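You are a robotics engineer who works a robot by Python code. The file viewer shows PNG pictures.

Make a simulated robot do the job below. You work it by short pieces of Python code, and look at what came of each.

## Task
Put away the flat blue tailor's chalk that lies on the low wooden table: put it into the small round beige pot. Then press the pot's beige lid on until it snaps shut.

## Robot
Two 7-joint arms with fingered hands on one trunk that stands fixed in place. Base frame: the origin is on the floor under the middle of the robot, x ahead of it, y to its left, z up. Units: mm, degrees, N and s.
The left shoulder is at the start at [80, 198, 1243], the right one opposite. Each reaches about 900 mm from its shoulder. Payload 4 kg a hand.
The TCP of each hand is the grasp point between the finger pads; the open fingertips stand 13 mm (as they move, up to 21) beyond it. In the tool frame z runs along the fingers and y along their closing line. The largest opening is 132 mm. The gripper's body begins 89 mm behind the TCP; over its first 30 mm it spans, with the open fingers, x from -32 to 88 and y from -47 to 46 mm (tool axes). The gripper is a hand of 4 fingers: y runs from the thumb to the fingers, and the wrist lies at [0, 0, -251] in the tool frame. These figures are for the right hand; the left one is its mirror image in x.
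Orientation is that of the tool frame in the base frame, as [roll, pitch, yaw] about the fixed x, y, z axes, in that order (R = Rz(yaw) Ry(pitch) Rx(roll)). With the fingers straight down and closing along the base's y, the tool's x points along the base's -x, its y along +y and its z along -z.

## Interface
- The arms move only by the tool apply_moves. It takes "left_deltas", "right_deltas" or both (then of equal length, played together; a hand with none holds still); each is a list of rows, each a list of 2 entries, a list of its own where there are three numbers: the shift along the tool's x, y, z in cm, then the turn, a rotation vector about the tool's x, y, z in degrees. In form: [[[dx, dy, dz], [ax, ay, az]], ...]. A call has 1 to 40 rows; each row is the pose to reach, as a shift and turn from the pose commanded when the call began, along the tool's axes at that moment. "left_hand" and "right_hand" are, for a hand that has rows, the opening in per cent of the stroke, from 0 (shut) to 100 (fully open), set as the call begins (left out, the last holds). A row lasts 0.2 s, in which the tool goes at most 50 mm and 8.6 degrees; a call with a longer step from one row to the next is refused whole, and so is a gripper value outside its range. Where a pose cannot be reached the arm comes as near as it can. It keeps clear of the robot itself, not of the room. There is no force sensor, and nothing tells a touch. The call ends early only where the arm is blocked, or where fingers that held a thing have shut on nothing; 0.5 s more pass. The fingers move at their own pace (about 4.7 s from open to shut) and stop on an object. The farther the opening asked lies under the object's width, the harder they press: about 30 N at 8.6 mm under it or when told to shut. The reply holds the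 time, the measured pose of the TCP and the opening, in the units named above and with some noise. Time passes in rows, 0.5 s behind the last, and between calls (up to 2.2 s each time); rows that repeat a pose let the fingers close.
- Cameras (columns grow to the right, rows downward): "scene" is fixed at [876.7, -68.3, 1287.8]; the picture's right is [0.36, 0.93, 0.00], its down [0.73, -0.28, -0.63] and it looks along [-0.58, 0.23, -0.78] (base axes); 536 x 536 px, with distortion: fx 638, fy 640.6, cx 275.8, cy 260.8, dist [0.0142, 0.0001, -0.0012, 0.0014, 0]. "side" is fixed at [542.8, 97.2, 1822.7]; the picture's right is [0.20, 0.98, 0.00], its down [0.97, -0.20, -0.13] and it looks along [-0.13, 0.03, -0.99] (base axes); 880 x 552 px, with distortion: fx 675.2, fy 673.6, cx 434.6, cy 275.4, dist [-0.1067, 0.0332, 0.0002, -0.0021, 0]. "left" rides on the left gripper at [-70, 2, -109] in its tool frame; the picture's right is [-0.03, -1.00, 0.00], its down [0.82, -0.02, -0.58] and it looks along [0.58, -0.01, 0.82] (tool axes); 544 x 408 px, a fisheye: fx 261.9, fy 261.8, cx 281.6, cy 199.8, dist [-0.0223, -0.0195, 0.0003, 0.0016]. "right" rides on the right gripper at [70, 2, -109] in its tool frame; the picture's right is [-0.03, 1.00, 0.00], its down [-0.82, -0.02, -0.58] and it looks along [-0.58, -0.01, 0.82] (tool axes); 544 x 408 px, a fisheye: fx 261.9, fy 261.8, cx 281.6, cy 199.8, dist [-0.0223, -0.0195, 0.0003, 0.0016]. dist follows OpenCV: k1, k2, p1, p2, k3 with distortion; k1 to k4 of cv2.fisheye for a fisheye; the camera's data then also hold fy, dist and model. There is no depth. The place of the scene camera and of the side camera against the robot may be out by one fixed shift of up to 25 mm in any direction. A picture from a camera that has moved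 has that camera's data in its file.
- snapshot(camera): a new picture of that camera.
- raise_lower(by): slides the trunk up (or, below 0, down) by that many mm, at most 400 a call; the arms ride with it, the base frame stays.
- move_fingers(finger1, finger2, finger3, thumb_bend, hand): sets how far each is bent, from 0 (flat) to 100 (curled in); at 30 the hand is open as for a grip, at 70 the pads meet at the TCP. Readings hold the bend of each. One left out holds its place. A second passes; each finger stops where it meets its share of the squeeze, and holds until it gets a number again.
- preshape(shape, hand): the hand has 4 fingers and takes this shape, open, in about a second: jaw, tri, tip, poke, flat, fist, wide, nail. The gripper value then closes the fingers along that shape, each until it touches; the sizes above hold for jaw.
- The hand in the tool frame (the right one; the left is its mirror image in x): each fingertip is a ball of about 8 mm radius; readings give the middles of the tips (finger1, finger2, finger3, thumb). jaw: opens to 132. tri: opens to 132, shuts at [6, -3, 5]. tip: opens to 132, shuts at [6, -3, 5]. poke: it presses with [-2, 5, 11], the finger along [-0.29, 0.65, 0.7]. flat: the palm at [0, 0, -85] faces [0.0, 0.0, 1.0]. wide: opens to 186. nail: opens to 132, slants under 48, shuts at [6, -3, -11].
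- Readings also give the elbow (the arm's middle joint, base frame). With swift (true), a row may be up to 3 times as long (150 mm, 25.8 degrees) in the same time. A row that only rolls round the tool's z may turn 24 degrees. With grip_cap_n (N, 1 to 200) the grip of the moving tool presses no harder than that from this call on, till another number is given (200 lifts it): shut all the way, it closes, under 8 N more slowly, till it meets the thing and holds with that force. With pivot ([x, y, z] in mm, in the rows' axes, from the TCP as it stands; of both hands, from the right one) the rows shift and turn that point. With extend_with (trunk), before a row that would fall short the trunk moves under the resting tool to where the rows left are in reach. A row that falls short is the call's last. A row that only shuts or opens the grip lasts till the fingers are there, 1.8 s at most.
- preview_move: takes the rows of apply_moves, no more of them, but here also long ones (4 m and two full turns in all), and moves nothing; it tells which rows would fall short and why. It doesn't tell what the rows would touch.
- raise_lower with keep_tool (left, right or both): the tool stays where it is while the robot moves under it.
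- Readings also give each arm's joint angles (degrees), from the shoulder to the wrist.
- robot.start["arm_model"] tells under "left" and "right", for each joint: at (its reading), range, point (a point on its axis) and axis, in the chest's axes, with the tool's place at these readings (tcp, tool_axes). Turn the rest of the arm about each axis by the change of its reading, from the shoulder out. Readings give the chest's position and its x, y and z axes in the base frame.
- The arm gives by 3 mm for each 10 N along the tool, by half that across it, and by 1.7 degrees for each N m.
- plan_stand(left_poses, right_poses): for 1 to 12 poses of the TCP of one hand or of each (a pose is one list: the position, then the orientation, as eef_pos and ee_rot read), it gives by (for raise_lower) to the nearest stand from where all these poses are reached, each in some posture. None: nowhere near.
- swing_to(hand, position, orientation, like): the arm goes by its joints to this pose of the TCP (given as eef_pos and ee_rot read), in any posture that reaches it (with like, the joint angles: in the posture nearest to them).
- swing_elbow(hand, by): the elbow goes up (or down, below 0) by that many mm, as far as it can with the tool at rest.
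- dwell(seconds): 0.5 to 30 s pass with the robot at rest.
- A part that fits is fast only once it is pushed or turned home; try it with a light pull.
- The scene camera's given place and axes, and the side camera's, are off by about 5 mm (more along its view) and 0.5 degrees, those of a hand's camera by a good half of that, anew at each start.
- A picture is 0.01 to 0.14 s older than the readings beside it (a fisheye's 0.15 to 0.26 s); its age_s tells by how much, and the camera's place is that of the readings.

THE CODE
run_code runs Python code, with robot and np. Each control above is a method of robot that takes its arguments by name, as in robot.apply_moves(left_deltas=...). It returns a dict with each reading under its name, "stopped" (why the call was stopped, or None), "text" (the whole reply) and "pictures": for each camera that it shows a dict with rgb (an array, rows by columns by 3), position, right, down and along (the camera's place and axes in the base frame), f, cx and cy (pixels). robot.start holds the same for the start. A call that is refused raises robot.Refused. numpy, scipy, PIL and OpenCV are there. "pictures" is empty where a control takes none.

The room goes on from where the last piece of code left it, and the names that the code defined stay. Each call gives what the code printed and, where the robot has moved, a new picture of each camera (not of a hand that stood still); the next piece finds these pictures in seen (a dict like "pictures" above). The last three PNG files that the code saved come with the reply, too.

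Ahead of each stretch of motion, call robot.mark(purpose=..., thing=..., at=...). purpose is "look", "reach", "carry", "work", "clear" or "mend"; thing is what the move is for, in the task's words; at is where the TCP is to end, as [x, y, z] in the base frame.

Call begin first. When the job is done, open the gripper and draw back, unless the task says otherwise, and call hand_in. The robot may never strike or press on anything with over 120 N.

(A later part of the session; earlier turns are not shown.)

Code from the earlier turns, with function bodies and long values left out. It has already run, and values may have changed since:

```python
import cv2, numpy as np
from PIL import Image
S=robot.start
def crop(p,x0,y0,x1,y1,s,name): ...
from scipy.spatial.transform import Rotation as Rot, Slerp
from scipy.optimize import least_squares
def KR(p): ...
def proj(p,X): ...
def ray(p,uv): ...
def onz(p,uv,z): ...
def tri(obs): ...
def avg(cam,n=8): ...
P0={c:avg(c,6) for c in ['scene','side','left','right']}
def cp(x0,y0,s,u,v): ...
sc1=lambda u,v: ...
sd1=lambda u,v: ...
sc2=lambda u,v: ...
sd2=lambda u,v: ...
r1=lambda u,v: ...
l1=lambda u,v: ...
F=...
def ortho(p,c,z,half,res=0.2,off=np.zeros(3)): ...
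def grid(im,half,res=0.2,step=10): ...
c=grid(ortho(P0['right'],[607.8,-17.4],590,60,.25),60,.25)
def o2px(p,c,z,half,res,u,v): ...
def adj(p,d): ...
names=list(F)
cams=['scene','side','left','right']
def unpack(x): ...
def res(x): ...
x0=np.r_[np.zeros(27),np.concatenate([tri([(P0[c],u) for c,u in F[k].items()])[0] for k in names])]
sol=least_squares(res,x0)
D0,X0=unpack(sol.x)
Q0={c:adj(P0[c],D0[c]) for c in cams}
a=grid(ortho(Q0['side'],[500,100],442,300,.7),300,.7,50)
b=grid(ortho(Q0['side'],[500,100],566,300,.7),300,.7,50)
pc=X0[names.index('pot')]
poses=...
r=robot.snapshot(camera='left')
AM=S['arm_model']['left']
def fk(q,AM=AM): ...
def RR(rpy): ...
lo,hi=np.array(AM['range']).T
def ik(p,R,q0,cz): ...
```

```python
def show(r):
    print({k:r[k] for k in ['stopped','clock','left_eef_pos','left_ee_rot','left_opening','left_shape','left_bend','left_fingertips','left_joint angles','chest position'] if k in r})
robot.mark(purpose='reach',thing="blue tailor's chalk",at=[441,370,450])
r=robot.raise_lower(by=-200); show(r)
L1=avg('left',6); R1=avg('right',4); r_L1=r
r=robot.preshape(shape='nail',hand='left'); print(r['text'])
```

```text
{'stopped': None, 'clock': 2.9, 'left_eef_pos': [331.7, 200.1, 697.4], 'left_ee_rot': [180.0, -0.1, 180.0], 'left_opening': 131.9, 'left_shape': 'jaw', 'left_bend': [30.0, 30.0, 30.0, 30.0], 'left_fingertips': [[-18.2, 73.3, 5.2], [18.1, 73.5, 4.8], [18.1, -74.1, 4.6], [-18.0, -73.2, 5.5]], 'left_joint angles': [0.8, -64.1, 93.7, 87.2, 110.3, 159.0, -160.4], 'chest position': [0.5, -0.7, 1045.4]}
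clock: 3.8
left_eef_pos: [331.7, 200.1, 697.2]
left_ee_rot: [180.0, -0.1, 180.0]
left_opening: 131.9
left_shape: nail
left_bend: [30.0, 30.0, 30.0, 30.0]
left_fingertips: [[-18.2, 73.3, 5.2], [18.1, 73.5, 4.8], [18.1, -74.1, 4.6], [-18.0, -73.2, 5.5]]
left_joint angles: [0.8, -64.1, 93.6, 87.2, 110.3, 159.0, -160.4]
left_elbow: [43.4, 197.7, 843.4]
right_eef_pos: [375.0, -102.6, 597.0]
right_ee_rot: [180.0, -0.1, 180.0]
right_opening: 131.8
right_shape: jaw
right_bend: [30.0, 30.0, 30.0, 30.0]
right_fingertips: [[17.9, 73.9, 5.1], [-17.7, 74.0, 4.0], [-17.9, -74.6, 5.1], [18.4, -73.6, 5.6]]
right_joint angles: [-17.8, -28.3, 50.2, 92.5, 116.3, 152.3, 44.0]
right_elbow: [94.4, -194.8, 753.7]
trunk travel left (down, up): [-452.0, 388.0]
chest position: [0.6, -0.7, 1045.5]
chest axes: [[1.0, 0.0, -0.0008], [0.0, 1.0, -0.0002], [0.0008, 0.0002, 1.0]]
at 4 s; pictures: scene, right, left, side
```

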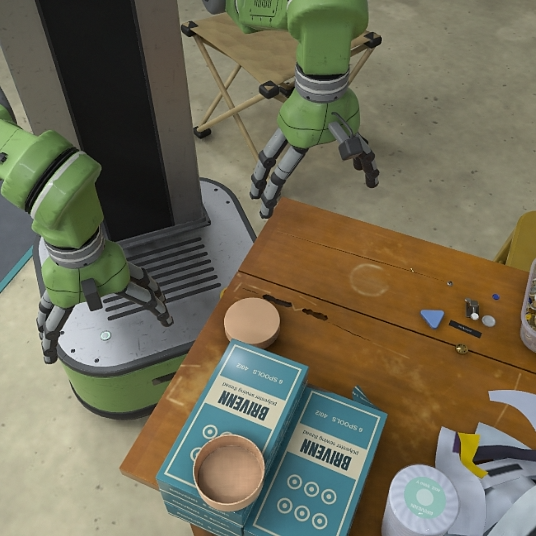

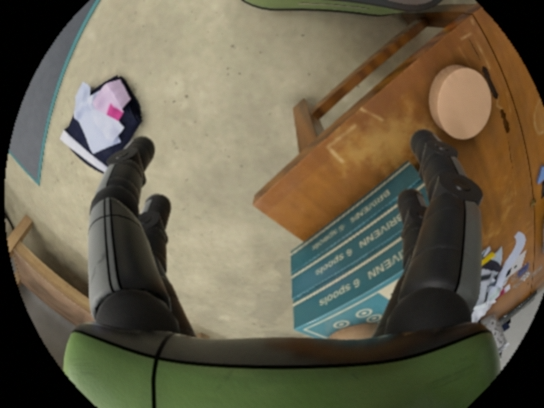

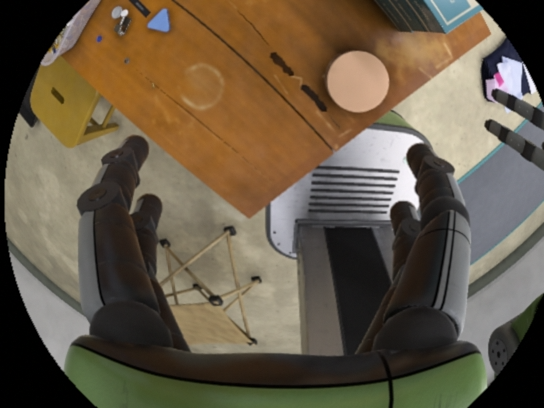

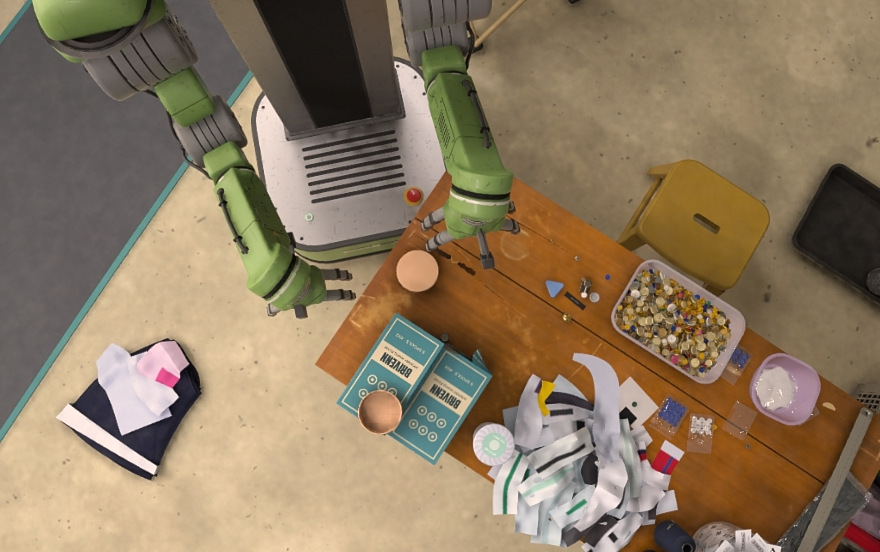

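```python
CMD=dict(p=np.array(r['left_eef_pos']),R=RR(r['left_ee_rot']))
def rows_of(poses):
    return [[(CMD['R'].T@(np.array(p)-CMD['p'])/10).tolist(),Rot.from_matrix(CMD['R'].T@R).as_rotvec(degrees=True).tolist()] for p,R in poses]
def ease(n): 
    t=np.arange(1,n+1)/n; return t*t*(3-2*t)
def line(p,R,n,p0=None,R0=None,e=True):
    p0=CMD['p'] if p0 is None else np.array(p0,float); R0=CMD['R'] if R0 is None else R0
    rv=Rot.from_matrix(R0.T@R).as_rotvec()
    return [(p0+(np.array(p)-p0)*s,R0@Rot.from_rotvec(rv*s).as_matrix()) for s in (ease(n) if e else np.arange(1,n+1)/n)]
def bez(ctrl,R,n):
    from scipy.special import comb
    C=np.array([CMD['p']]+list(ctrl),float);m=len(C)-1
    t=np.linspace(0,1,400); B=sum(comb(m,i)*(t**i*(1-t)**(m-i))[:,None]*C[i] for i in range(m+1))
    L=np.r_[0,np.cumsum(np.linalg.norm(np.diff(B,axis=0),axis=1))];L/=L[-1]
    rv=Rot.from_matrix(CMD['R'].T@R).as_rotvec()
    return [(np.array([np.interp(s,L,B[:,k]) for k in range(3)]),CMD['R']@Rot.from_rotvec(rv*s).as_matrix()) for s in ease(n)]
LOG=[]
def go(poses,**kw):
    r=robot.apply_moves(left_deltas=rows_of(poses),**kw)
    CMD['p'],CMD['R']=np.array(poses[-1][0],float),poses[-1][1]
    show(r); print('cmd',CMD['p'].round(1),'meas-cmd',(np.array(r['left_eef_pos'])-CMD['p']).round(1))
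    LOG.append(r); return r
path=bez([[420,340,650],[439,364,520]],RR([180,0,-112]),15)
pv=robot.preview_move(left_deltas=rows_of(path)); print(pv['text'])
```

```text
left hand would fall short: row 2, 3, 4, 5, 6, 7, 8, 9, 10, 11, 12, 13, 14, 15 (row 2: the arm would meet the robot's body; short by 9.0 mm and 2.0 degrees; another posture of the arm reaches the last pose; with extend_with the robot looks for a place from which the rows are in reach)
left fingertips at the last pose, as now bent (base frame): [[378.0, 409.0, 515.0], [364.0, 375.0, 515.0], [501.0, 320.0, 515.0], [515.0, 353.0, 515.0]]
at 4 s; pictures: scene, side
```

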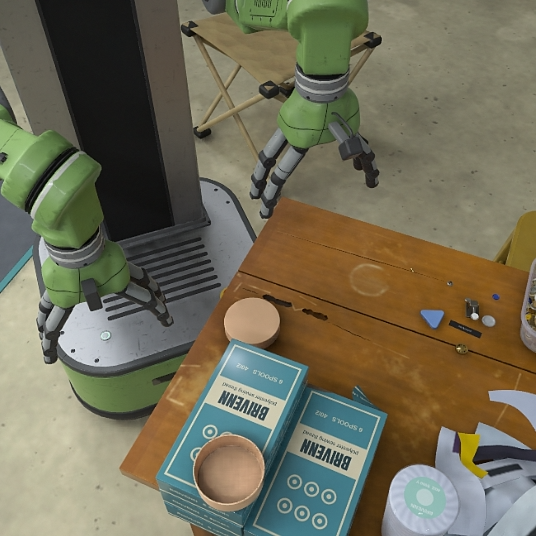

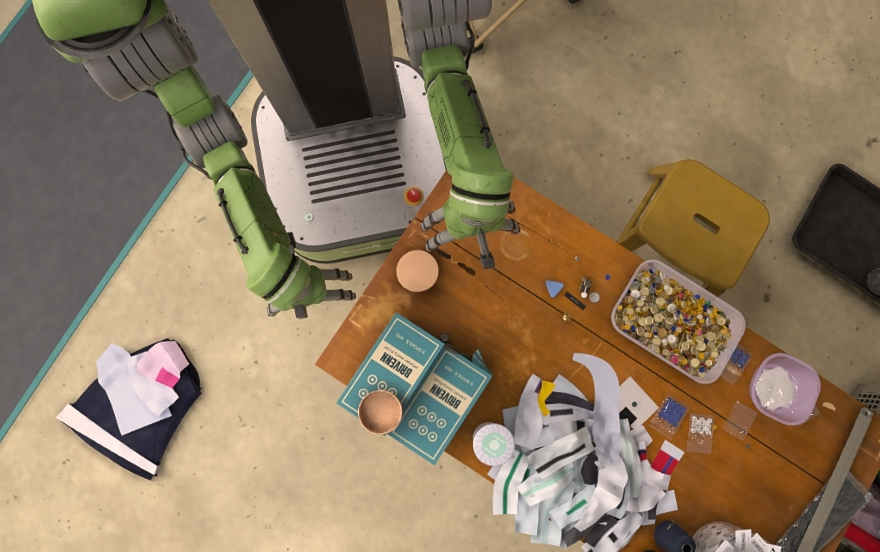

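```python
for ctrl in ([[420,200,660],[439,364,600],[439,364,520]],[[460,200,640],[439,364,600],[439,364,520]],[[400,200,660],[450,200,630],[439,364,590],[439,364,520]]):
    path=bez(ctrl,RR([180,0,-112]),15)
    pv=robot.preview_move(left_deltas=rows_of(path)); print(pv['text'])
```

```text
left hand would fall short: row 4, 5, 6, 7, 8, 9, 10, 11, 12, 13, 14, 15 (row 4: the arm would meet the robot's body; short by 20.0 mm and 5.0 degrees; another posture of the arm reaches the last pose; with extend_with the robot looks for a place from which the rows are in reach)
left fingertips at the last pose, as now bent (base frame): [[378.0, 409.0, 515.0], [364.0, 375.0, 515.0], [501.0, 320.0, 515.0], [515.0, 353.0, 515.0]]
left hand would fall short: row 4, 5, 6, 7, 8, 9, 10, 11, 12, 13, 14, 15 (row 4: the arm would meet the robot's body; short by 8.0 mm and 2.0 degrees; another posture of the arm reaches the last pose; with extend_with the robot looks for a place from which the rows are in reach)
left fingertips at the last pose, as now bent (base frame): [[378.0, 409.0, 515.0], [364.0, 375.0, 515.0], [501.0, 320.0, 515.0], [515.0, 353.0, 515.0]]
left hand would fall short: row 5, 6, 7, 8, 9, 10, 11, 12, 13, 14, 15 (row 5: the arm would meet the robot's body; short by 15.0 mm and 3.0 degrees; another posture of the arm reaches the last pose; with extend_with the robot looks for a place from which the rows are in reach)
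left fingertips at the last pose, as now bent (base frame): [[378.0, 409.0, 515.0], [364.0, 375.0, 515.0], [501.0, 320.0, 515.0], [515.0, 353.0, 515.0]]
at 4 s; pictures: scene, side
```

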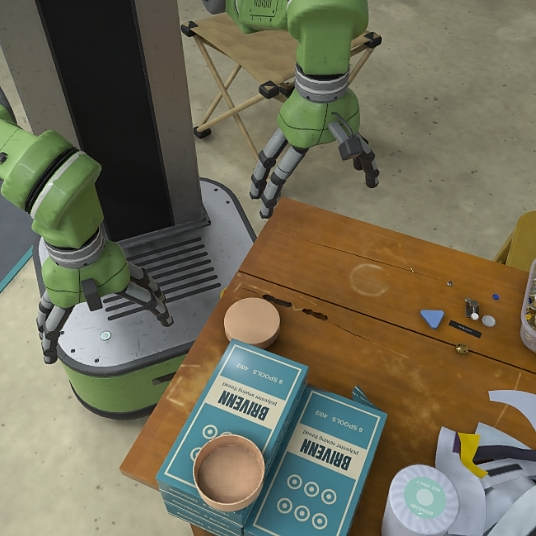

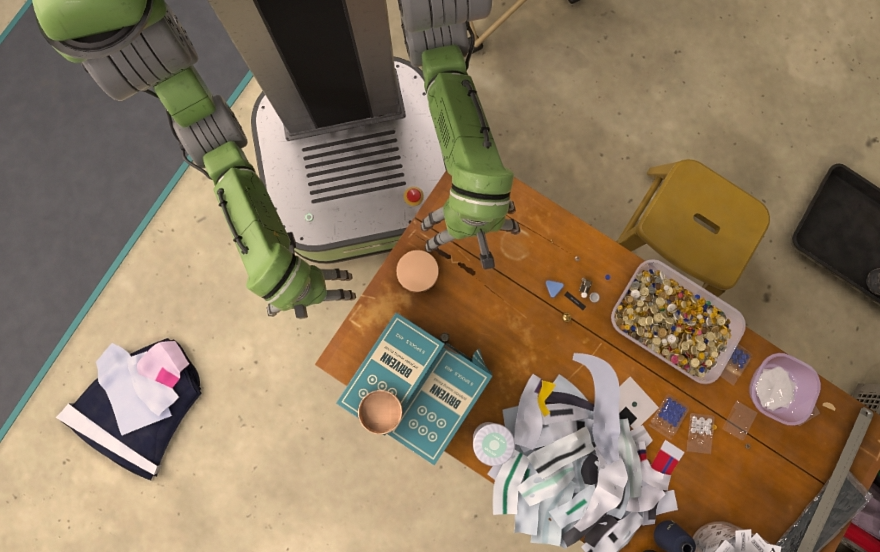

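```python
def spl(pts,R,n,r0=0.0,r1=1.0):
    from scipy.interpolate import BSpline
    C=np.array([CMD['p']]+list(pts),float);k=2;m=len(C)
    kn=np.r_[[0]*k,np.linspace(0,1,m-k+1),[1]*k]
    B=BSpline(kn,C,k)(np.linspace(0,1,600))
    L=np.r_[0,np.cumsum(np.linalg.norm(np.diff(B,axis=0),axis=1))];L/=L[-1]
    rv=Rot.from_matrix(CMD['R'].T@R).as_rotvec()
    return [(np.array([np.interp(s,L,B[:,k]) for k in range(3)]),CMD['R']@Rot.from_rotvec(rv*np.clip((s-r0)/(r1-r0),0,1)).as_matrix()) for s in ease(n)]
for pts in ([[370,200,665],[400,200,640],[439,364,570],[439,364,520]],[[400,200,650],[435,200,620],[445,364,570],[439,364,520]],[[430,200,640],[470,200,610],[450,364,570],[439,364,520]]):
    path=spl(pts,RR([180,0,-112]),15)
    pv=robot.preview_move(left_deltas=rows_of(path)); print(pv['text'])
    print(np.array([p for p,_ in path]).round(0).tolist())
```

```text
every row is in reach
left fingertips at the last pose, as now bent (base frame): [[378.0, 409.0, 515.0], [364.0, 375.0, 515.0], [501.0, 320.0, 515.0], [515.0, 353.0, 515.0]]
[[335.0, 200.0, 695.0], [343.0, 200.0, 688.0], [356.0, 200.0, 677.0], [372.0, 200.0, 663.0], [391.0, 203.0, 647.0], [402.0, 223.0, 633.0], [411.0, 248.0, 620.0], [418.0, 275.0, 608.0], [424.0, 301.0, 596.0], [430.0, 324.0, 582.0], [434.0, 343.0, 567.0], [437.0, 356.0, 550.0], [439.0, 362.0, 534.0], [439.0, 364.0, 524.0], [439.0, 364.0, 520.0]]
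every row is in reach
left fingertips at the last pose, as now bent (base frame): [[378.0, 409.0, 515.0], [364.0, 375.0, 515.0], [501.0, 320.0, 515.0], [515.0, 353.0, 515.0]]
[[335.0, 200.0, 695.0], [345.0, 200.0, 688.0], [359.0, 200.0, 678.0], [378.0, 200.0, 665.0], [400.0, 200.0, 649.0], [423.0, 202.0, 630.0], [434.0, 227.0, 614.0], [438.0, 257.0, 603.0], [440.0, 287.0, 593.0], [442.0, 315.0, 582.0], [442.0, 338.0, 568.0], [442.0, 354.0, 552.0], [441.0, 362.0, 535.0], [439.0, 364.0, 524.0], [439.0, 364.0, 520.0]]
every row is in reach
left fingertips at the last pose, as now bent (base frame): [[378.0, 409.0, 515.0], [364.0, 375.0, 515.0], [501.0, 320.0, 515.0], [515.0, 353.0, 515.0]]
[[336.0, 200.0, 695.0], [347.0, 200.0, 689.0], [363.0, 200.0, 679.0], [385.0, 200.0, 666.0], [410.0, 200.0, 651.0], [438.0, 200.0, 633.0], [461.0, 211.0, 613.0], [463.0, 243.0, 601.0], [461.0, 277.0, 591.0], [457.0, 308.0, 582.0], [452.0, 334.0, 569.0], [447.0, 353.0, 553.0], [443.0, 362.0, 536.0], [440.0, 364.0, 524.0], [439.0, 364.0, 520.0]]
at 4 s; pictures: scene, side
```

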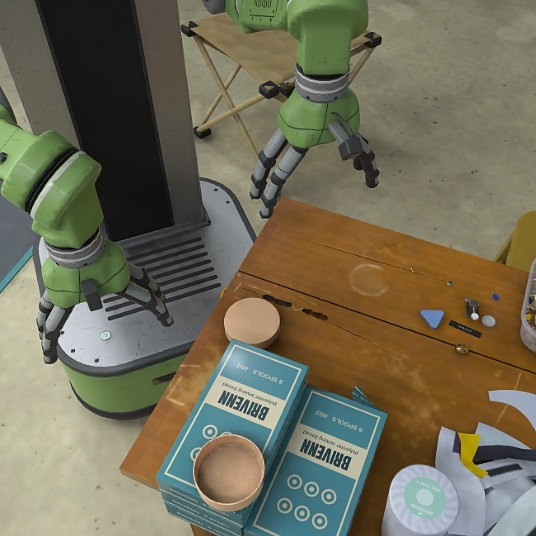

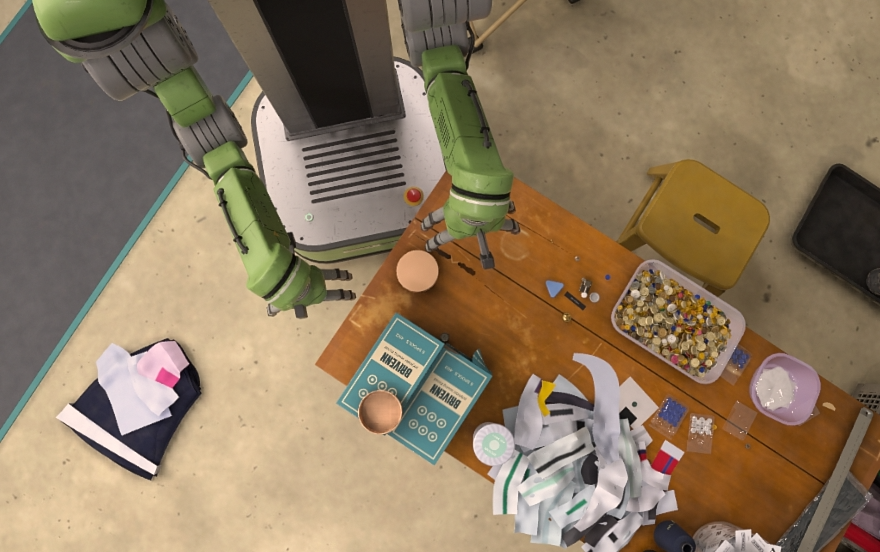

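```python
path=spl([[375,200,660],[408,200,632],[439,362,565],[439,362,510]],RR([180,0,-112]),15)
r=go(path,left_hand=34)
L2=avg('left',8); r_L2=r; SC2=avg('scene',6); SD2=avg('side',6)
crop(L2,120,40,440,330,3,'a.png'); crop(SC2,340,160,536,380,5,'b.png')
```

```text
{'stopped': None, 'clock': 7.9, 'left_eef_pos': [437.9, 363.3, 510.5], 'left_ee_rot': [-179.8, -0.1, -112.0], 'left_opening': 43.4, 'left_shape': 'nail', 'left_bend': [60.0, 60.0, 60.0, 44.0], 'left_fingertips': [[-17.4, 31.2, -10.7], [18.2, 30.7, -10.7], [19.1, -31.5, -11.5], [-18.3, -29.9, -10.1]], 'left_joint angles': [25.1, -8.8, 37.9, 70.9, 137.1, 124.0, -90.3], 'chest position': [1.1, 0.1, 1042.0]}
cmd [439. 362. 510.] meas-cmd [-1.1  1.3  0.5]
at 8 s; pictures: scene, left, side, a.png, b.png
```

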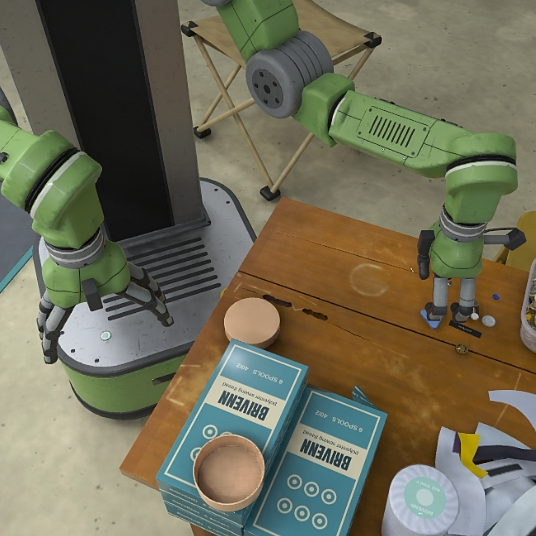

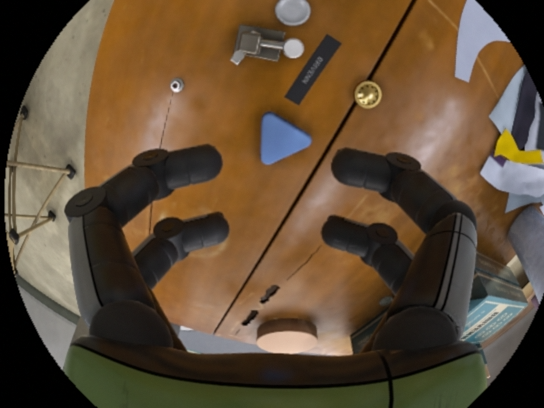

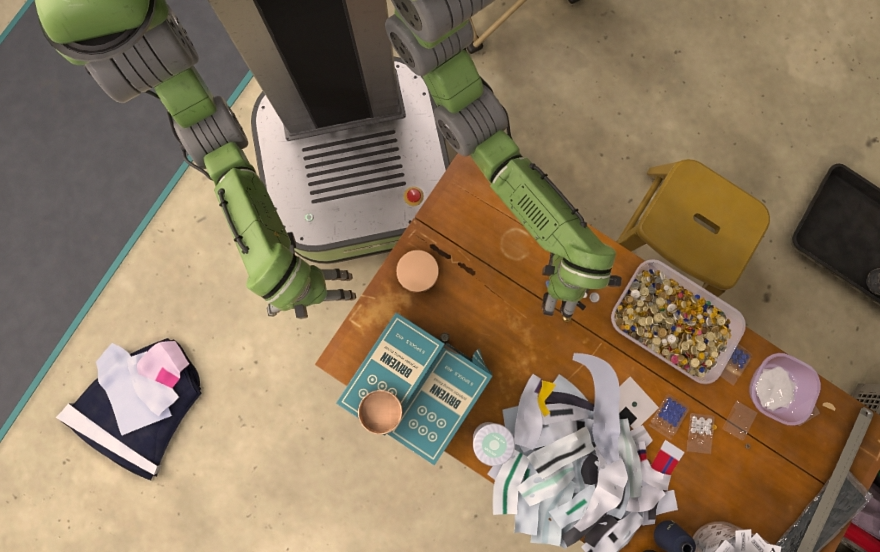

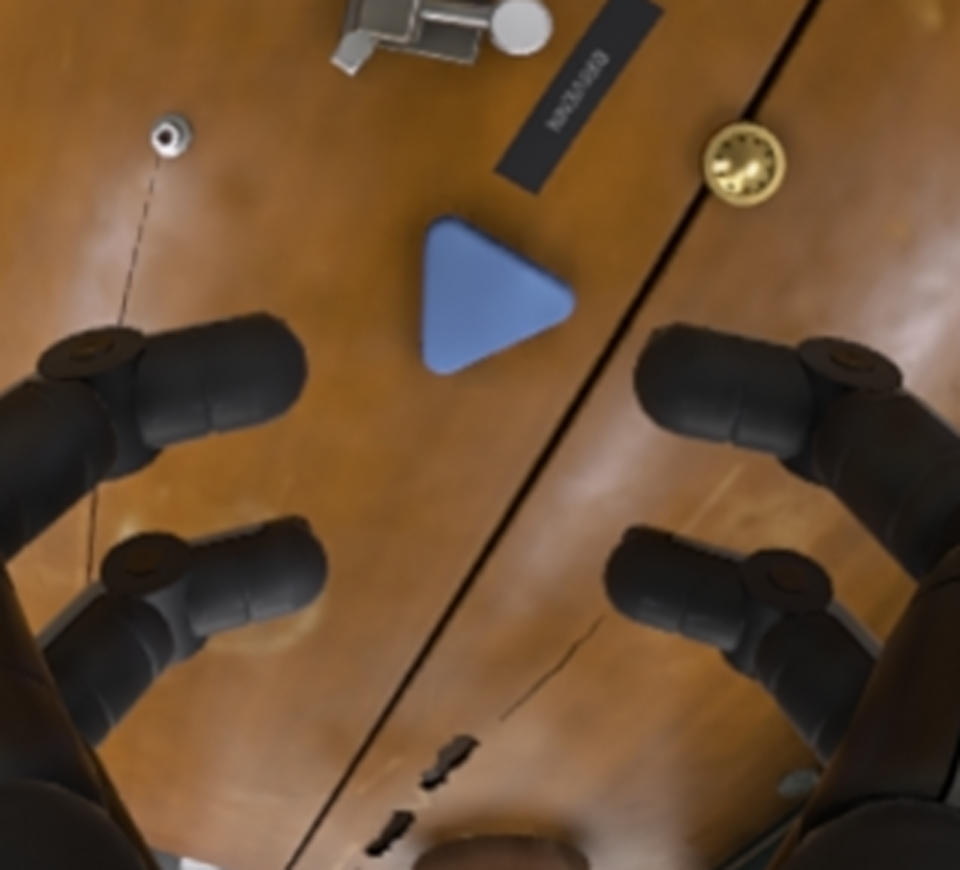

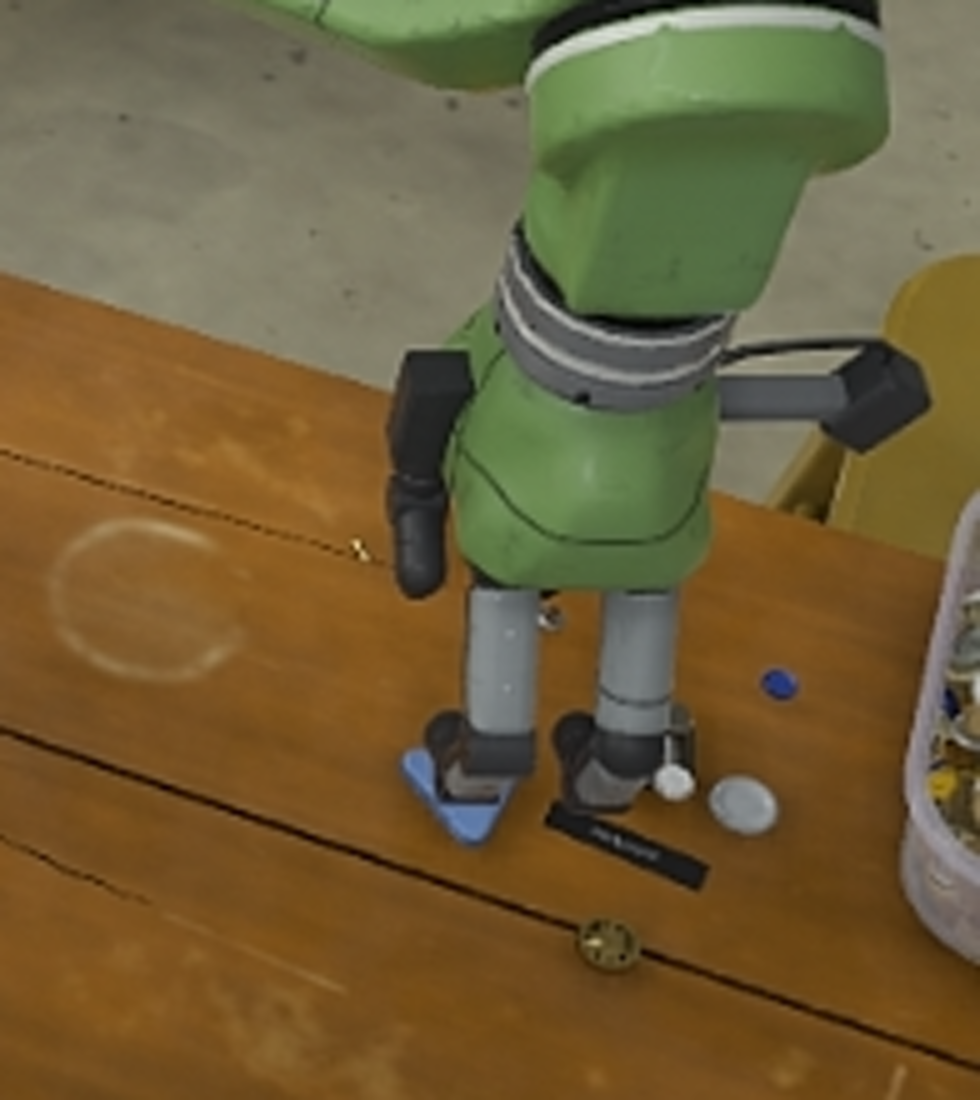

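```python
def tool_of(r): return np.array(r['left_eef_pos']),RR(r['left_ee_rot'])
tp,tR=tool_of(r_L2)
def onx(p,uv,x,tp,tR):
    v=ray(p,uv)[0]@tR; o=(p['position']-tp)@tR; return o+v*(x-o[0])/v[0]
print('cam in tool',(L2['position']-tp)@tR)
for n,uv,x in [('dip',(150.3,157),-27),('pip',(85,202),-28),('dipT',(403,160.5),-27),('nail',(208,144),-23),('nailT',(343,148),-23),('nail2',(221,212.3),13),('nail3',(329,216),13),('dip2',(167,228),9)]:
    print(n,onx(L2,uv,x,tp,tR).round(1))
im=cv2.resize(L2['rgb'][100:270,130:430],None,fx=5,fy=5,interpolation=cv2.INTER_CUBIC)
im=(255*(im/255.)**0.6).astype(np.uint8)
def sphere_outline(p,c,rad):
    d=c-p['position'];D=np.linalg.norm(d);d/=D;a=np.cross(d,[0,1,0.3]);a/=np.linalg.norm(a);b=np.cross(d,a)
    t=np.linspace(0,2*np.pi,40);s=rad/D
    return proj(p,p['position']+100*(d*np.sqrt(1-s*s)+s*(np.outer(np.cos(t),a)+np.outer(np.sin(t),b))))
for t in r_L2['left_fingertips']:
    for u,v in sphere_outline(L2,tp+tR@np.array(t),8): cv2.circle(im,(int((u-130+.5)*5),int((v-100+.5)*5)),1,(255,255,0),-1)
Image.fromarray(im).save('a.png')
crop(L1,80,0,400,130,4,'b.png')
im=cv2.resize(SC2['rgb'][260:380,20:190],None,fx=7,fy=7,interpolation=cv2.INTER_CUBIC); Image.fromarray((255*(im/255.)**0.7).astype(np.uint8)).save('c.png')
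```

```text
cam in tool [ -71.26146534    1.63642084 -107.53090572]
dip [-27.   56.  -15.7]
pip [-28.   68.3 -50.2]
dipT [-27.  -52.  -13.9]
nail [-23.   35.3   5.4]
nailT [-23.  -28.8   3.9]
nail2 [13.  31.1 -1.1]
nail3 [ 13.  -25.6  -2.4]
dip2 [  9.   54.7 -19.8]
at 8 s; pictures: a.png, b.png, c.png
```

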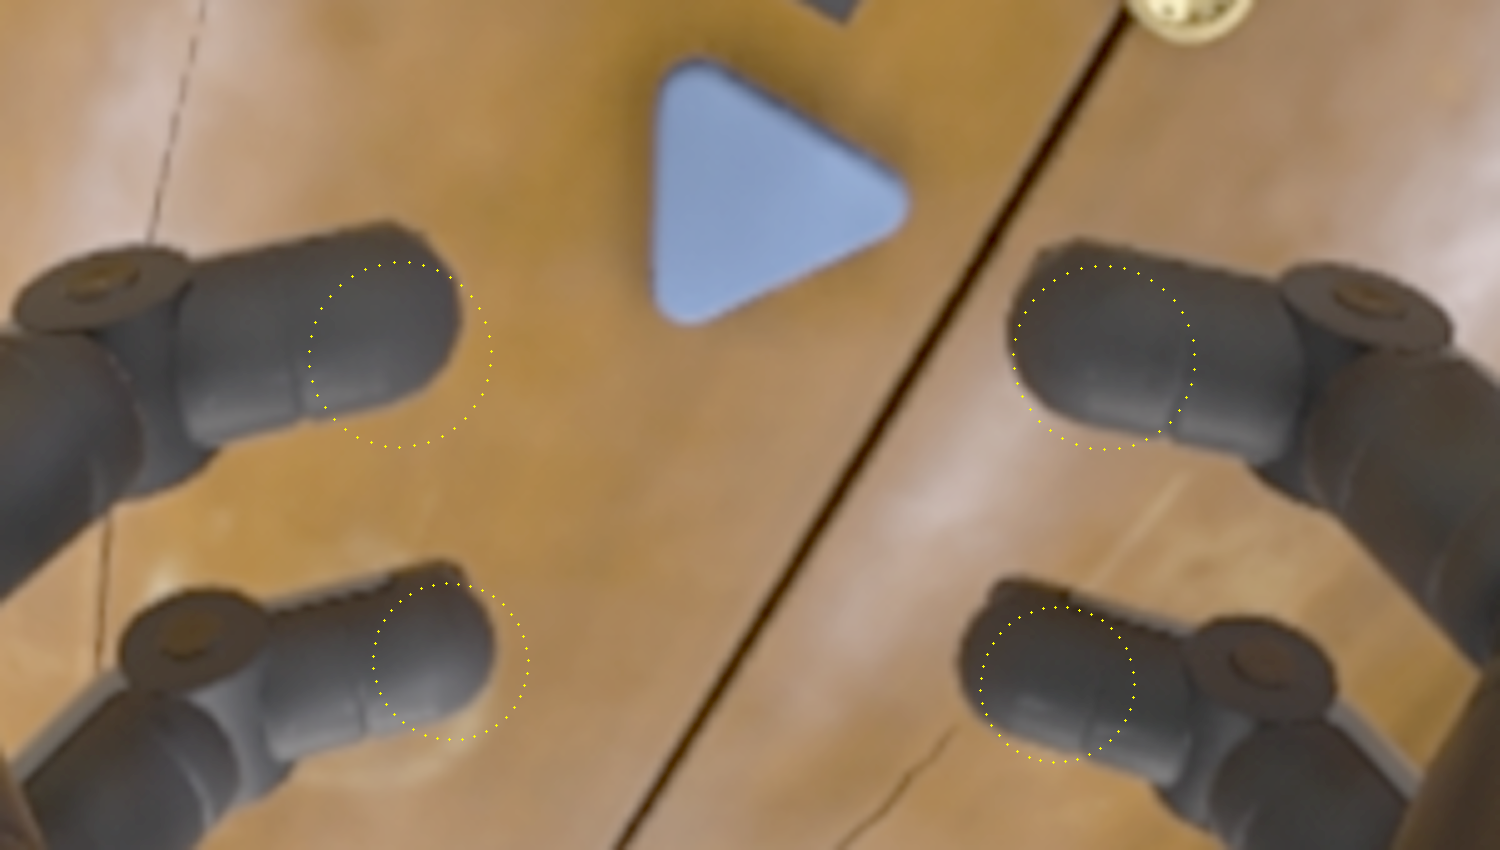

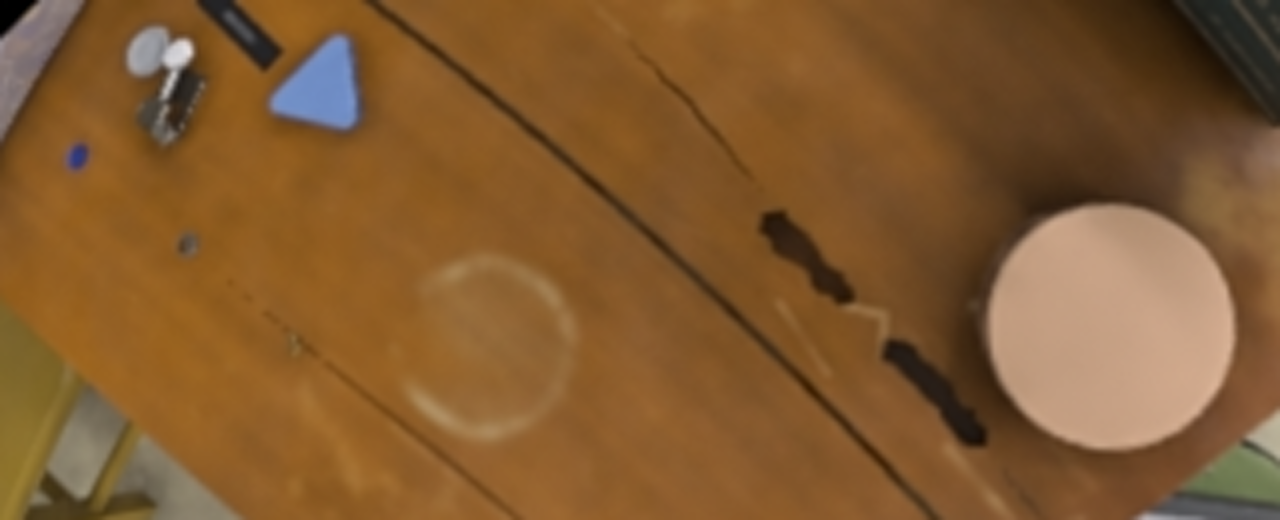

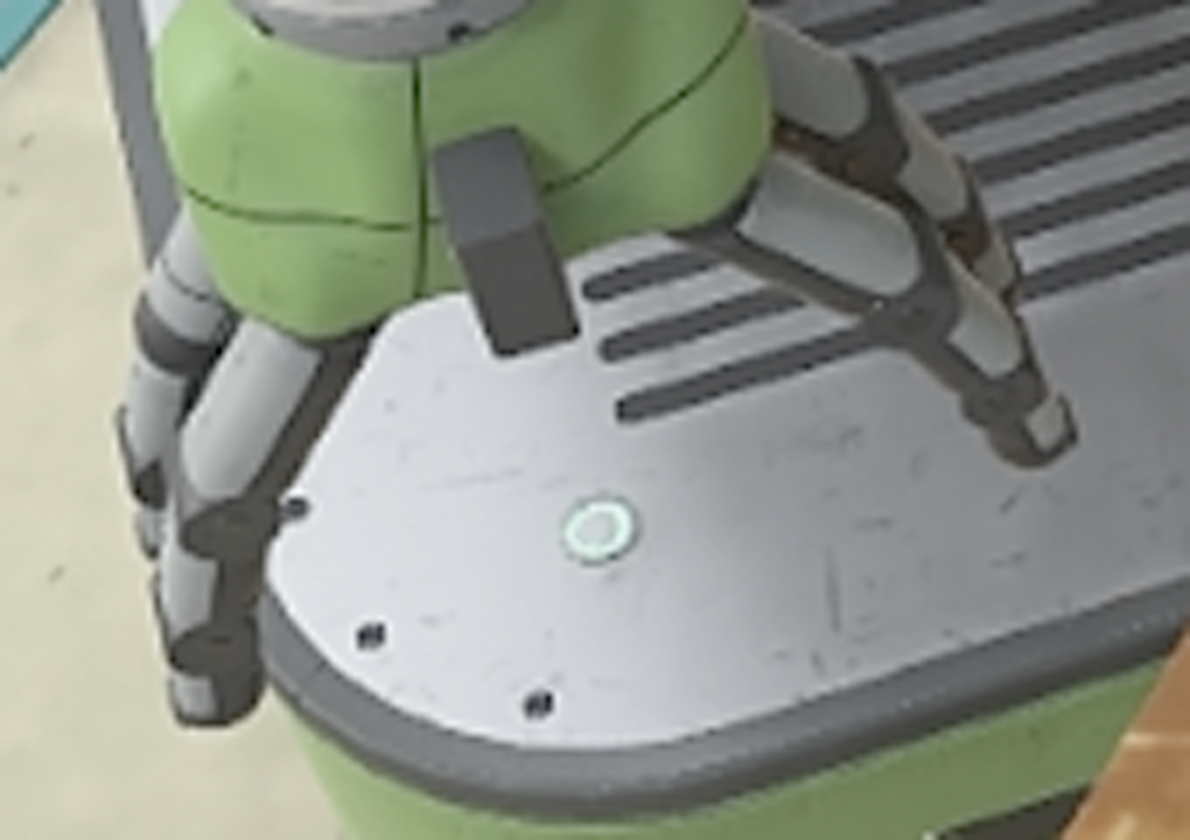

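```python
for i in range(3):
    p=robot.snapshot(camera='left')['pictures']['left']; print(p['position'],p['along'])
for nm,p,rr in [('L0',P0['left'],S),('L1',L1,r_L1),('L2',L2,r_L2)]:
    tp,tR=tool_of(rr); print(nm,((p['position']-tp)@tR).round(2),(tR.T@KR(p)[1]).T.round(4).tolist())
la=lambda u,v:cp(80,0,4,u,v); lb=lambda u,v:cp(120,40,3,u,v)
V={'scene':('scene',P0['scene']),'side':('side',P0['side']),'left':('left',P0['left']),'right':('right',P0['right']),'L1':('left',L1),'L2':('left',L2)}
def blob(p,c,z,half=30,res=.2):
    im=ortho(p,c,z,half,res).astype(float); s=im[...,2]-im[...,0]
    n=s.shape[0]; hi_=np.median(s[n//2-15:n//2+15,n//2-15:n//2+15]); lo_=np.median(s[:10])
    b=im[...,2]; m=b>(np.median(b[n//2-15:n//2+15,n//2-15:n//2+15])+np.median(b[:10]))/2
    m&=s>(hi_+lo_)/2
    v,u=np.nonzero(m); return np.array([c[0]+(v.mean()+.5)*res-half,c[1]+(u.mean()+.5)*res-half,z]),m
for k,c in [('scene',[435,371,437]),('side',[435,371,437]),('left',[442,371,450]),('right',[442,371,450]),('L1',[442,371,450]),('L2',[442,371,450])]:
    X,m=blob(V[k][1],c,c[2]); F['chalk'][k]=proj(V[k][1],X)[0]; print(k,X.round(1),m.sum()*.04)
F['bluebtn']['L1']=la(78,157);F['stud']['L1']=la(188,244);F['mark1']['L1']=la(935,391);F['mark2']['L1']=la(805,257);F['lid']['L1']=la(1111,326)
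F['stud']['L2']=lb(170,136);F['label']['L2']=lb(579,91);F['mark1']['L2']=lb(390,833);F['mark2']['L2']=lb(449,762)
F['labA']=dict(L2=lb(495,171),L1=la(268,70),scene=sc1(410,397),side=sd1(379,329))
F['labB']=dict(L2=lb(537,195),L1=la(283,50),scene=sc1(389,437),side=sd1(353,360))
F['brass']=dict(L2=lb(744,164),scene=sc1(492,631),side=sd1(373,540))
# nominal mount of the left camera in the tool
MR=np.array([[-0.0251,-0.9997,0],[0.8160,-0.0205,-0.5777],[0.5775,-0.0147,0.8163]]).T; U,_,Vt=np.linalg.svd(MR);MR=U@Vt; MP=np.array([-70,2,-109.])
def toolcam(p): q=dict(p);q['position']=MP;q['right'],q['down'],q['along']=MR.T;return q
def cam2tool(p):
    R=KR(p)[1]@MR.T; return p['position']-R@MP,R
def adjc(p,d):
    K,R=KR(p); q=dict(p); q['position']=p['position']+R@d[:3]
    q['right'],q['down'],q['along']=(R@Rot.from_rotvec(np.radians(d[3:])).as_matrix()).T; return q
lc=lambda u,v:cp(130,100,5,u,v)
TIPS=[([-18,30.8,-10.7],lc(370,318)),([18,30.8,-10.7],lc(419,645)),([18,-30.8,-10.7],lc(1036,661)),([-18,-30.8,-10.7],lc(1098,336))]
def BA(V,F,verbose=True):
    names=list(F);vs=list(V);cams=['scene','side','left','right'];hv=[v for v in vs if V[v][0] in('left','right')]
    n0=27+6*len(hv)
    def views(x):
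        Q={}
        for v in vs:
            c,p=V[v];i=cams.index(c);q=adjc(p,x[6*i:6*i+6])
            if v in hv: j=27+6*hv.index(v); q=adj(q,x[j:j+6])
            else: q['position']=q['position']+x[24:27]
            Q[v]=q
        return Q
    sig=np.r_[[3,3,5,.3,.3,.3]*2,[1.7,1.7,2.5,.2,.2,.2]*2,[12]*3,[.5,.5,.5,.06,.06,.06]*len(hv)]
    def res(x):
        Q=views(x);X=x[n0:].reshape(-1,3);r=[]
        for v in vs:
            ii=[i for i,k in enumerate(names) if v in F[k]]
            if ii: r.append(((proj(Q[v],X[ii])-np.array([F[names[i]][v] for i in ii]))/(0.3 if v in('scene','side') else 0.45)).ravel())
        q=adjc(toolcam(L2),x[12:18])
        r.append(((proj(q,[t for t,_ in TIPS])-np.array([u for _,u in TIPS]))/1.5).ravel())
        return np.r_[np.concatenate(r),x[:n0]/sig]
    x0=np.r_[np.zeros(n0),np.concatenate([tri([(V[c][1],u) for c,u in F[k].items()])[0] for k in names])]
    s=least_squares(res,x0,loss='soft_l1',f_scale=2); X=dict(zip(names,s.x[n0:].reshape(-1,3)))
    sd=np.sqrt(np.diag(np.linalg.inv(s.jac.T@s.jac)))[n0:].reshape(-1,3)
    if verbose:
        print('cost',s.cost,len(s.fun)-len(s.x),'left',s.x[12:18].round(2),'scene',s.x[:6].round(2),'side',s.x[6:12].round(2),'shift',s.x[24:27].round(1))
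        for k,e in zip(names,sd): print(k,X[k].round(1),e.round(1))
    return views(s.x),X,s.x
Q,X,xs=BA(V,F)
print('tool by cam',cam2tool(L2)[0].round(1))
Image.fromarray(grid(ortho(Q['L2'],X['chalk'],X['chalk'][2],40,.1),40,.1)).save('a.png')
```

```text
[462.8 430.3 617.9] [-0.1988 -0.5447 -0.8147]
[462.8 430.3 617.9] [-0.1988 -0.5447 -0.8147]
[462.8 430.3 617.9] [-0.1988 -0.5447 -0.8147]
L0 [ -69.1    3.  -109.7] [[-0.0251, -0.9997, -0.0002], [0.8153, -0.0203, -0.5787], [0.5785, -0.0147, 0.8156]]
L1 [ -70.51    3.   -107.22] [[-0.0252, -0.9997, 0.0002], [0.8168, -0.0207, -0.5766], [0.5764, -0.0144, 0.817]]
L2 [ -71.26    1.64 -107.53] [[-0.0266, -0.9996, -0.0018], [0.8155, -0.0207, -0.5783], [0.5781, -0.0168, 0.8158]]
scene [434.9 370.5 437. ] 860.36
side [435.3 370.9 437. ] 830.48
left [445.3 371.9 450. ] 832.5600000000001
right [439.4 372.  450. ] 952.5600000000001
L1 [446.2 371.  450. ] 839.2
L2 [438.6 365.5 450. ] 862.76
cost 23.30069335349925 90 left [ 2.3   0.34  3.15  0.05  0.33 -0.17] scene [-0.34 -0.74  4.98  0.31  0.22  0.25] side [ 0.19  1.55 -1.52 -0.16 -0.08  0.14] shift [-0.4  2.  -7.5]
chalk [442.1 365.2 453.8] [0.6 0.7 1.3]
bluebtn [443.2 479.9 450.6] [0.8 1.  1.8]
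stud [392.4 427.4 449.2] [0.7 0.7 1.5]
label [477.1 402.5 449.6] [0.7 0.7 1.5]
lid [353.3  99.9 467. ] [0.9 0.9 1.6]
pot [608.4 -16.1 596.7] [1.3 1.3 1.9]
mark1 [321.3 154.1 447.8] [0.8 0.9 1.4]
mark2 [367.2 199.5 448. ] [0.7 0.8 1.3]
boxA [447.5  45.6 571. ] [1.  1.1 1.6]
boxB [512.  110.8 570.2] [0.9 1.1 1.6]
boxC [577.6 -83.3 570.4] [1.3 1.3 2. ]
labA [454.7 391.3 449.4] [0.7 0.7 1.5]
labB [461.2 383.1 449.4] [0.7 0.7 1.4]
brass [506.7 377.2 451.7] [0.7 0.8 1.3]
tool by cam [439.  364.1 509.1]
at 8 s; pictures: a.png
```

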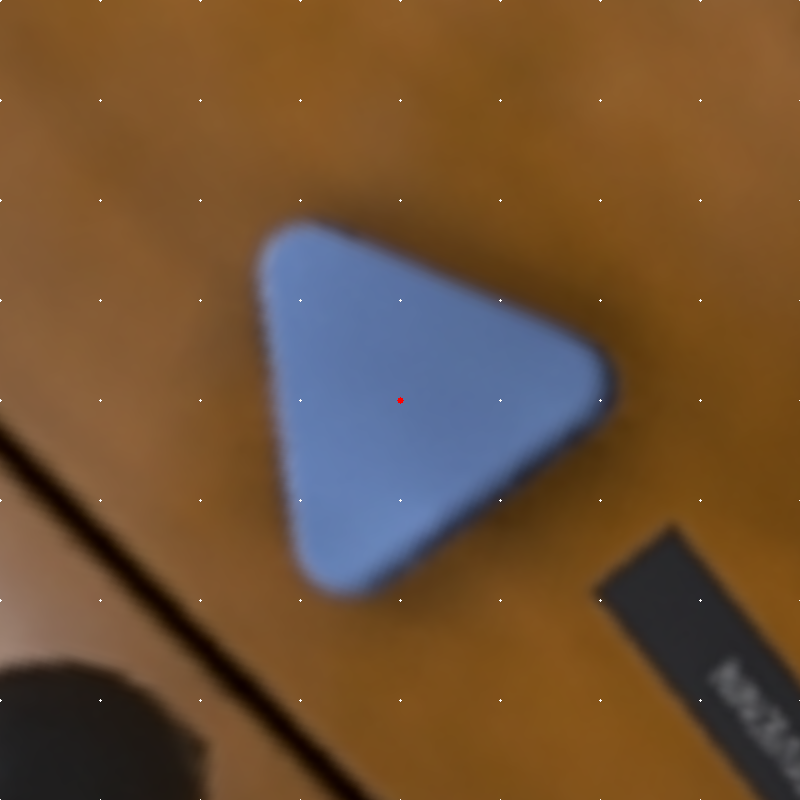

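```python
CMD['p'],CMD['R']=cam2tool(L2); print(Rot.from_matrix(CMD['R']).as_euler('xyz',degrees=True))
Rg=RR([180,0,-112.9])
tgt=X['chalk']+5.2*Rg[:,1]; tgt[2]=455
robot.mark(purpose='reach',thing="blue tailor's chalk",at=[float(tgt[0]),float(tgt[1]),447])
r=go(line(tgt,Rg,6))
L3=avg('left',8); r_L3=r; print(cam2tool(L3)[0])
crop(L3,120,40,440,330,4,'a.png')
```

```text
[-1.79701698e+02 -1.43647264e-01 -1.11916640e+02]
{'stopped': None, 'clock': 9.3, 'left_eef_pos': [438.1, 366.2, 457.1], 'left_ee_rot': [179.5, -0.2, -112.9], 'left_opening': 43.4, 'left_shape': 'nail', 'left_bend': [60.0, 60.0, 60.0, 44.0], 'left_fingertips': [[-17.4, 31.2, -10.7], [18.2, 30.7, -10.7], [19.1, -31.5, -11.5], [-18.3, -29.9, -10.1]], 'left_joint angles': [25.1, -4.8, 30.0, 66.5, 143.0, 112.3, -84.7], 'chest position': [1.1, 0.1, 1042.0]}
cmd [437.3 367.2 455. ] meas-cmd [ 0.8 -1.   2.1]
[438.26125559 365.79879666 456.22803912]
at 9 s; pictures: scene, left, side, a.png
```

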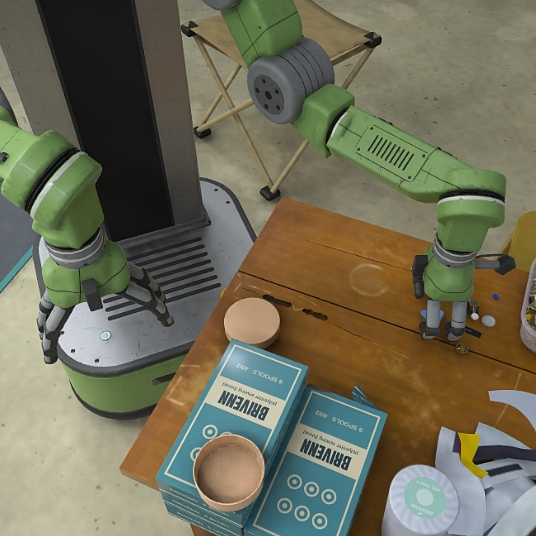

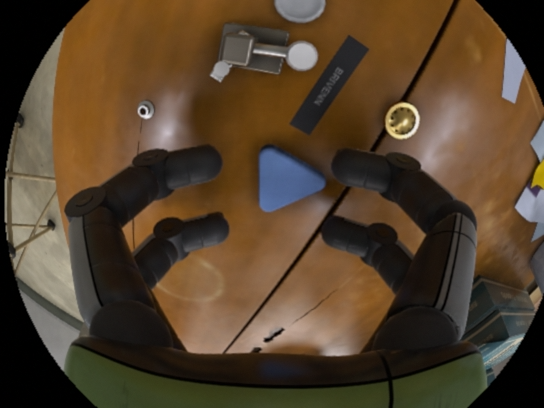

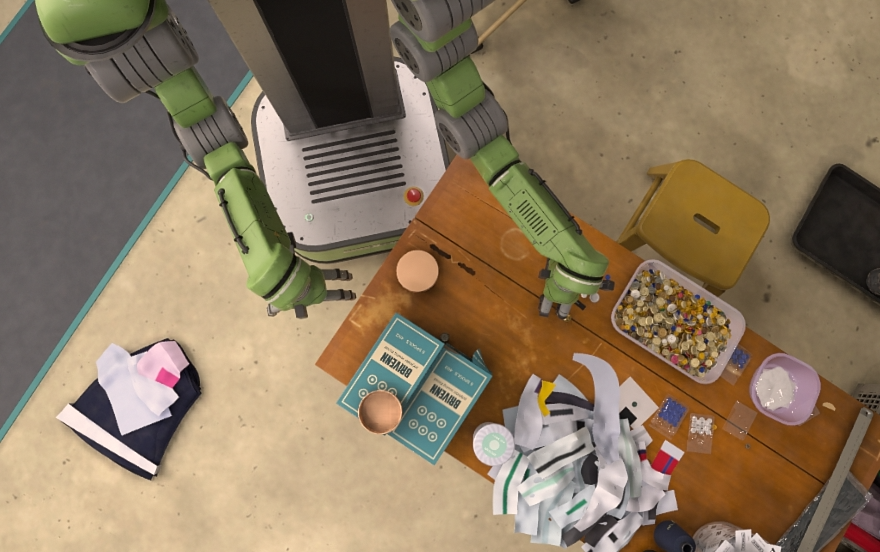

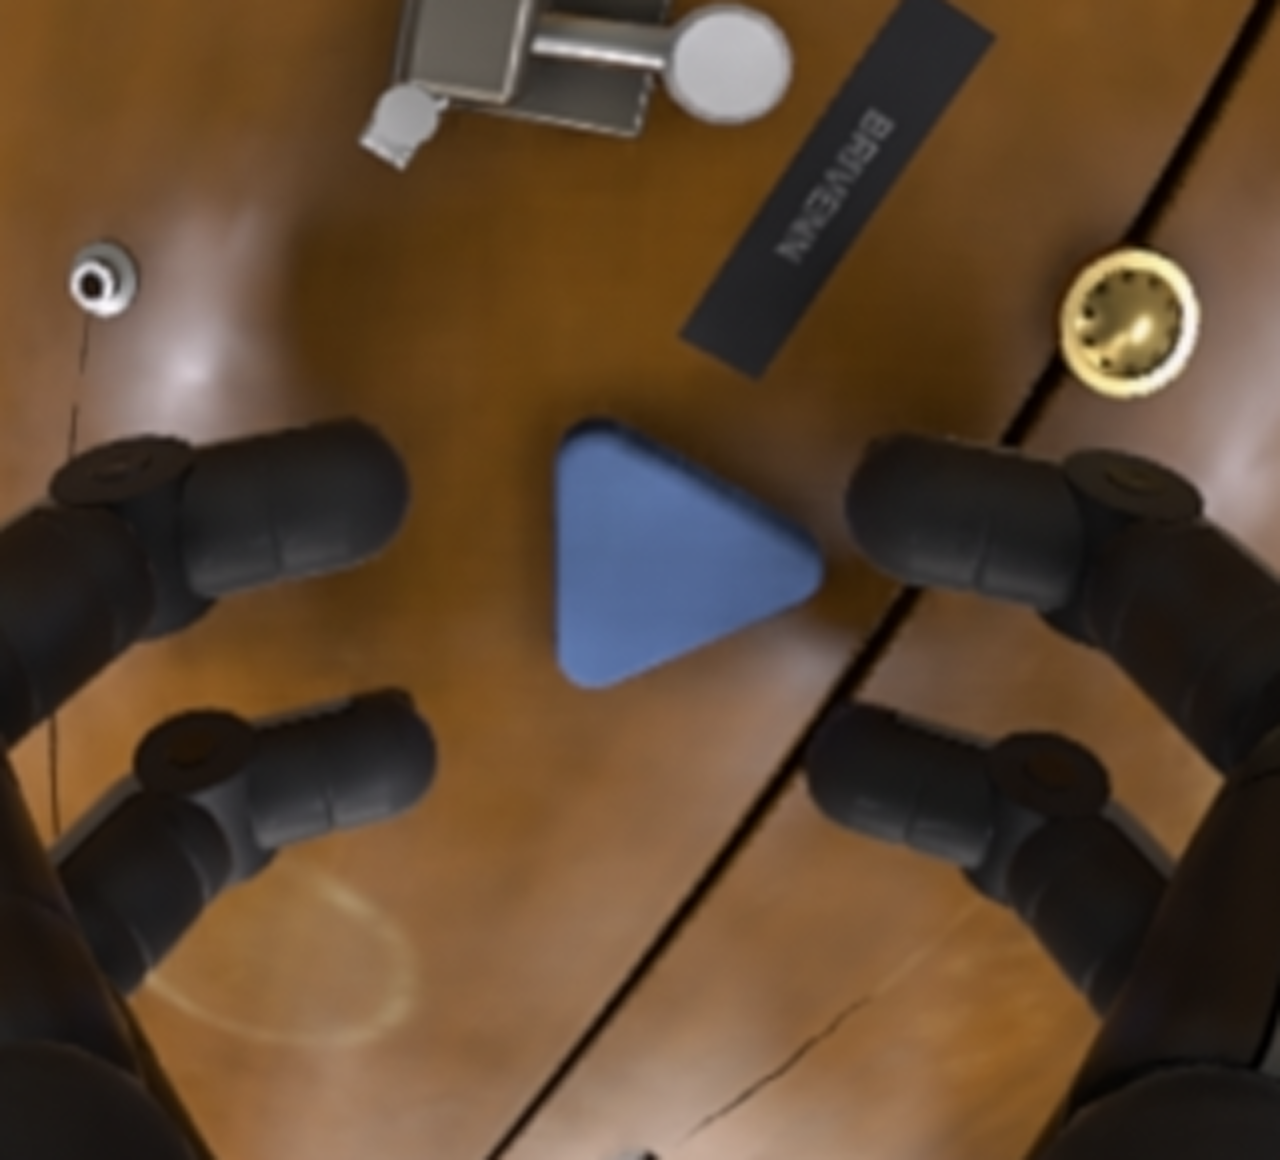

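```python
ld=lambda u,v:cp(120,40,4,u,v)
V['L3']=('left',L3)
F['stud']['L3']=ld(102,281);F['labA']['L3']=ld(678,336);F['labB']['L3']=ld(757,382);F['brass']['L3']=ld(1130,323)
F['labC']=dict(L3=ld(997,37),L2=lb(665,10),scene=sc1(638,548),side=sd1(504,484))
Xb,m=blob(L3,[439,366],451); F['chalk']['L3']=proj(L3,Xb)[0]
Q,X,xs=BA(V,F)
tp,tR=cam2tool(L3); print('tool',tp.round(1),'chalk in tool',((X['chalk']-tp)@tR).round(1))
Image.fromarray(np.hstack([grid(ortho(Q['L3'],X['chalk'],X['chalk'][2],30,.1),30,.1),np.repeat(cv2.resize(m.astype(np.uint8)*255,(600,600))[...,None],3,2)])).save('a.png')
```

```text
cost 25.90626736902839 105 left [ 2.21  0.3   2.96  0.04  0.38 -0.14] scene [-0.33 -0.66  4.76  0.27  0.19  0.28] side [ 0.19  1.44 -1.67 -0.17 -0.1   0.16] shift [-0.3  2.  -6.5]
chalk [442.1 365.  453.1] [0.5 0.6 1.1]
bluebtn [443.4 479.9 449.6] [0.7 0.9 1.6]
stud [392.5 427.3 448.1] [0.6 0.6 1.3]
label [477.3 402.4 448.7] [0.6 0.7 1.3]
lid [353.3  99.3 466.5] [0.8 0.9 1.5]
pot [608.6 -16.7 596.5] [1.2 1.2 1.9]
mark1 [321.2 153.6 447.2] [0.8 0.8 1.3]
mark2 [367.2 199.  447.4] [0.7 0.7 1.2]
boxA [447.6  45.  570.8] [0.9 1.  1.5]
boxB [512.1 110.3 569.9] [0.9 1.  1.5]
boxC [577.8 -84.  570.2] [1.3 1.2 1.9]
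labA [454.7 391.2 448.4] [0.5 0.7 1.3]
labB [461.3 382.9 448.7] [0.5 0.7 1.2]
brass [507.  377.1 450.8] [0.6 0.7 1.1]
labC [500.2 414.1 448.3] [0.6 0.7 1.2]
tool [438.3 365.8 456.2] chalk in tool [-0.8 -3.9  3.1]
at 9 s; pictures: a.png
```

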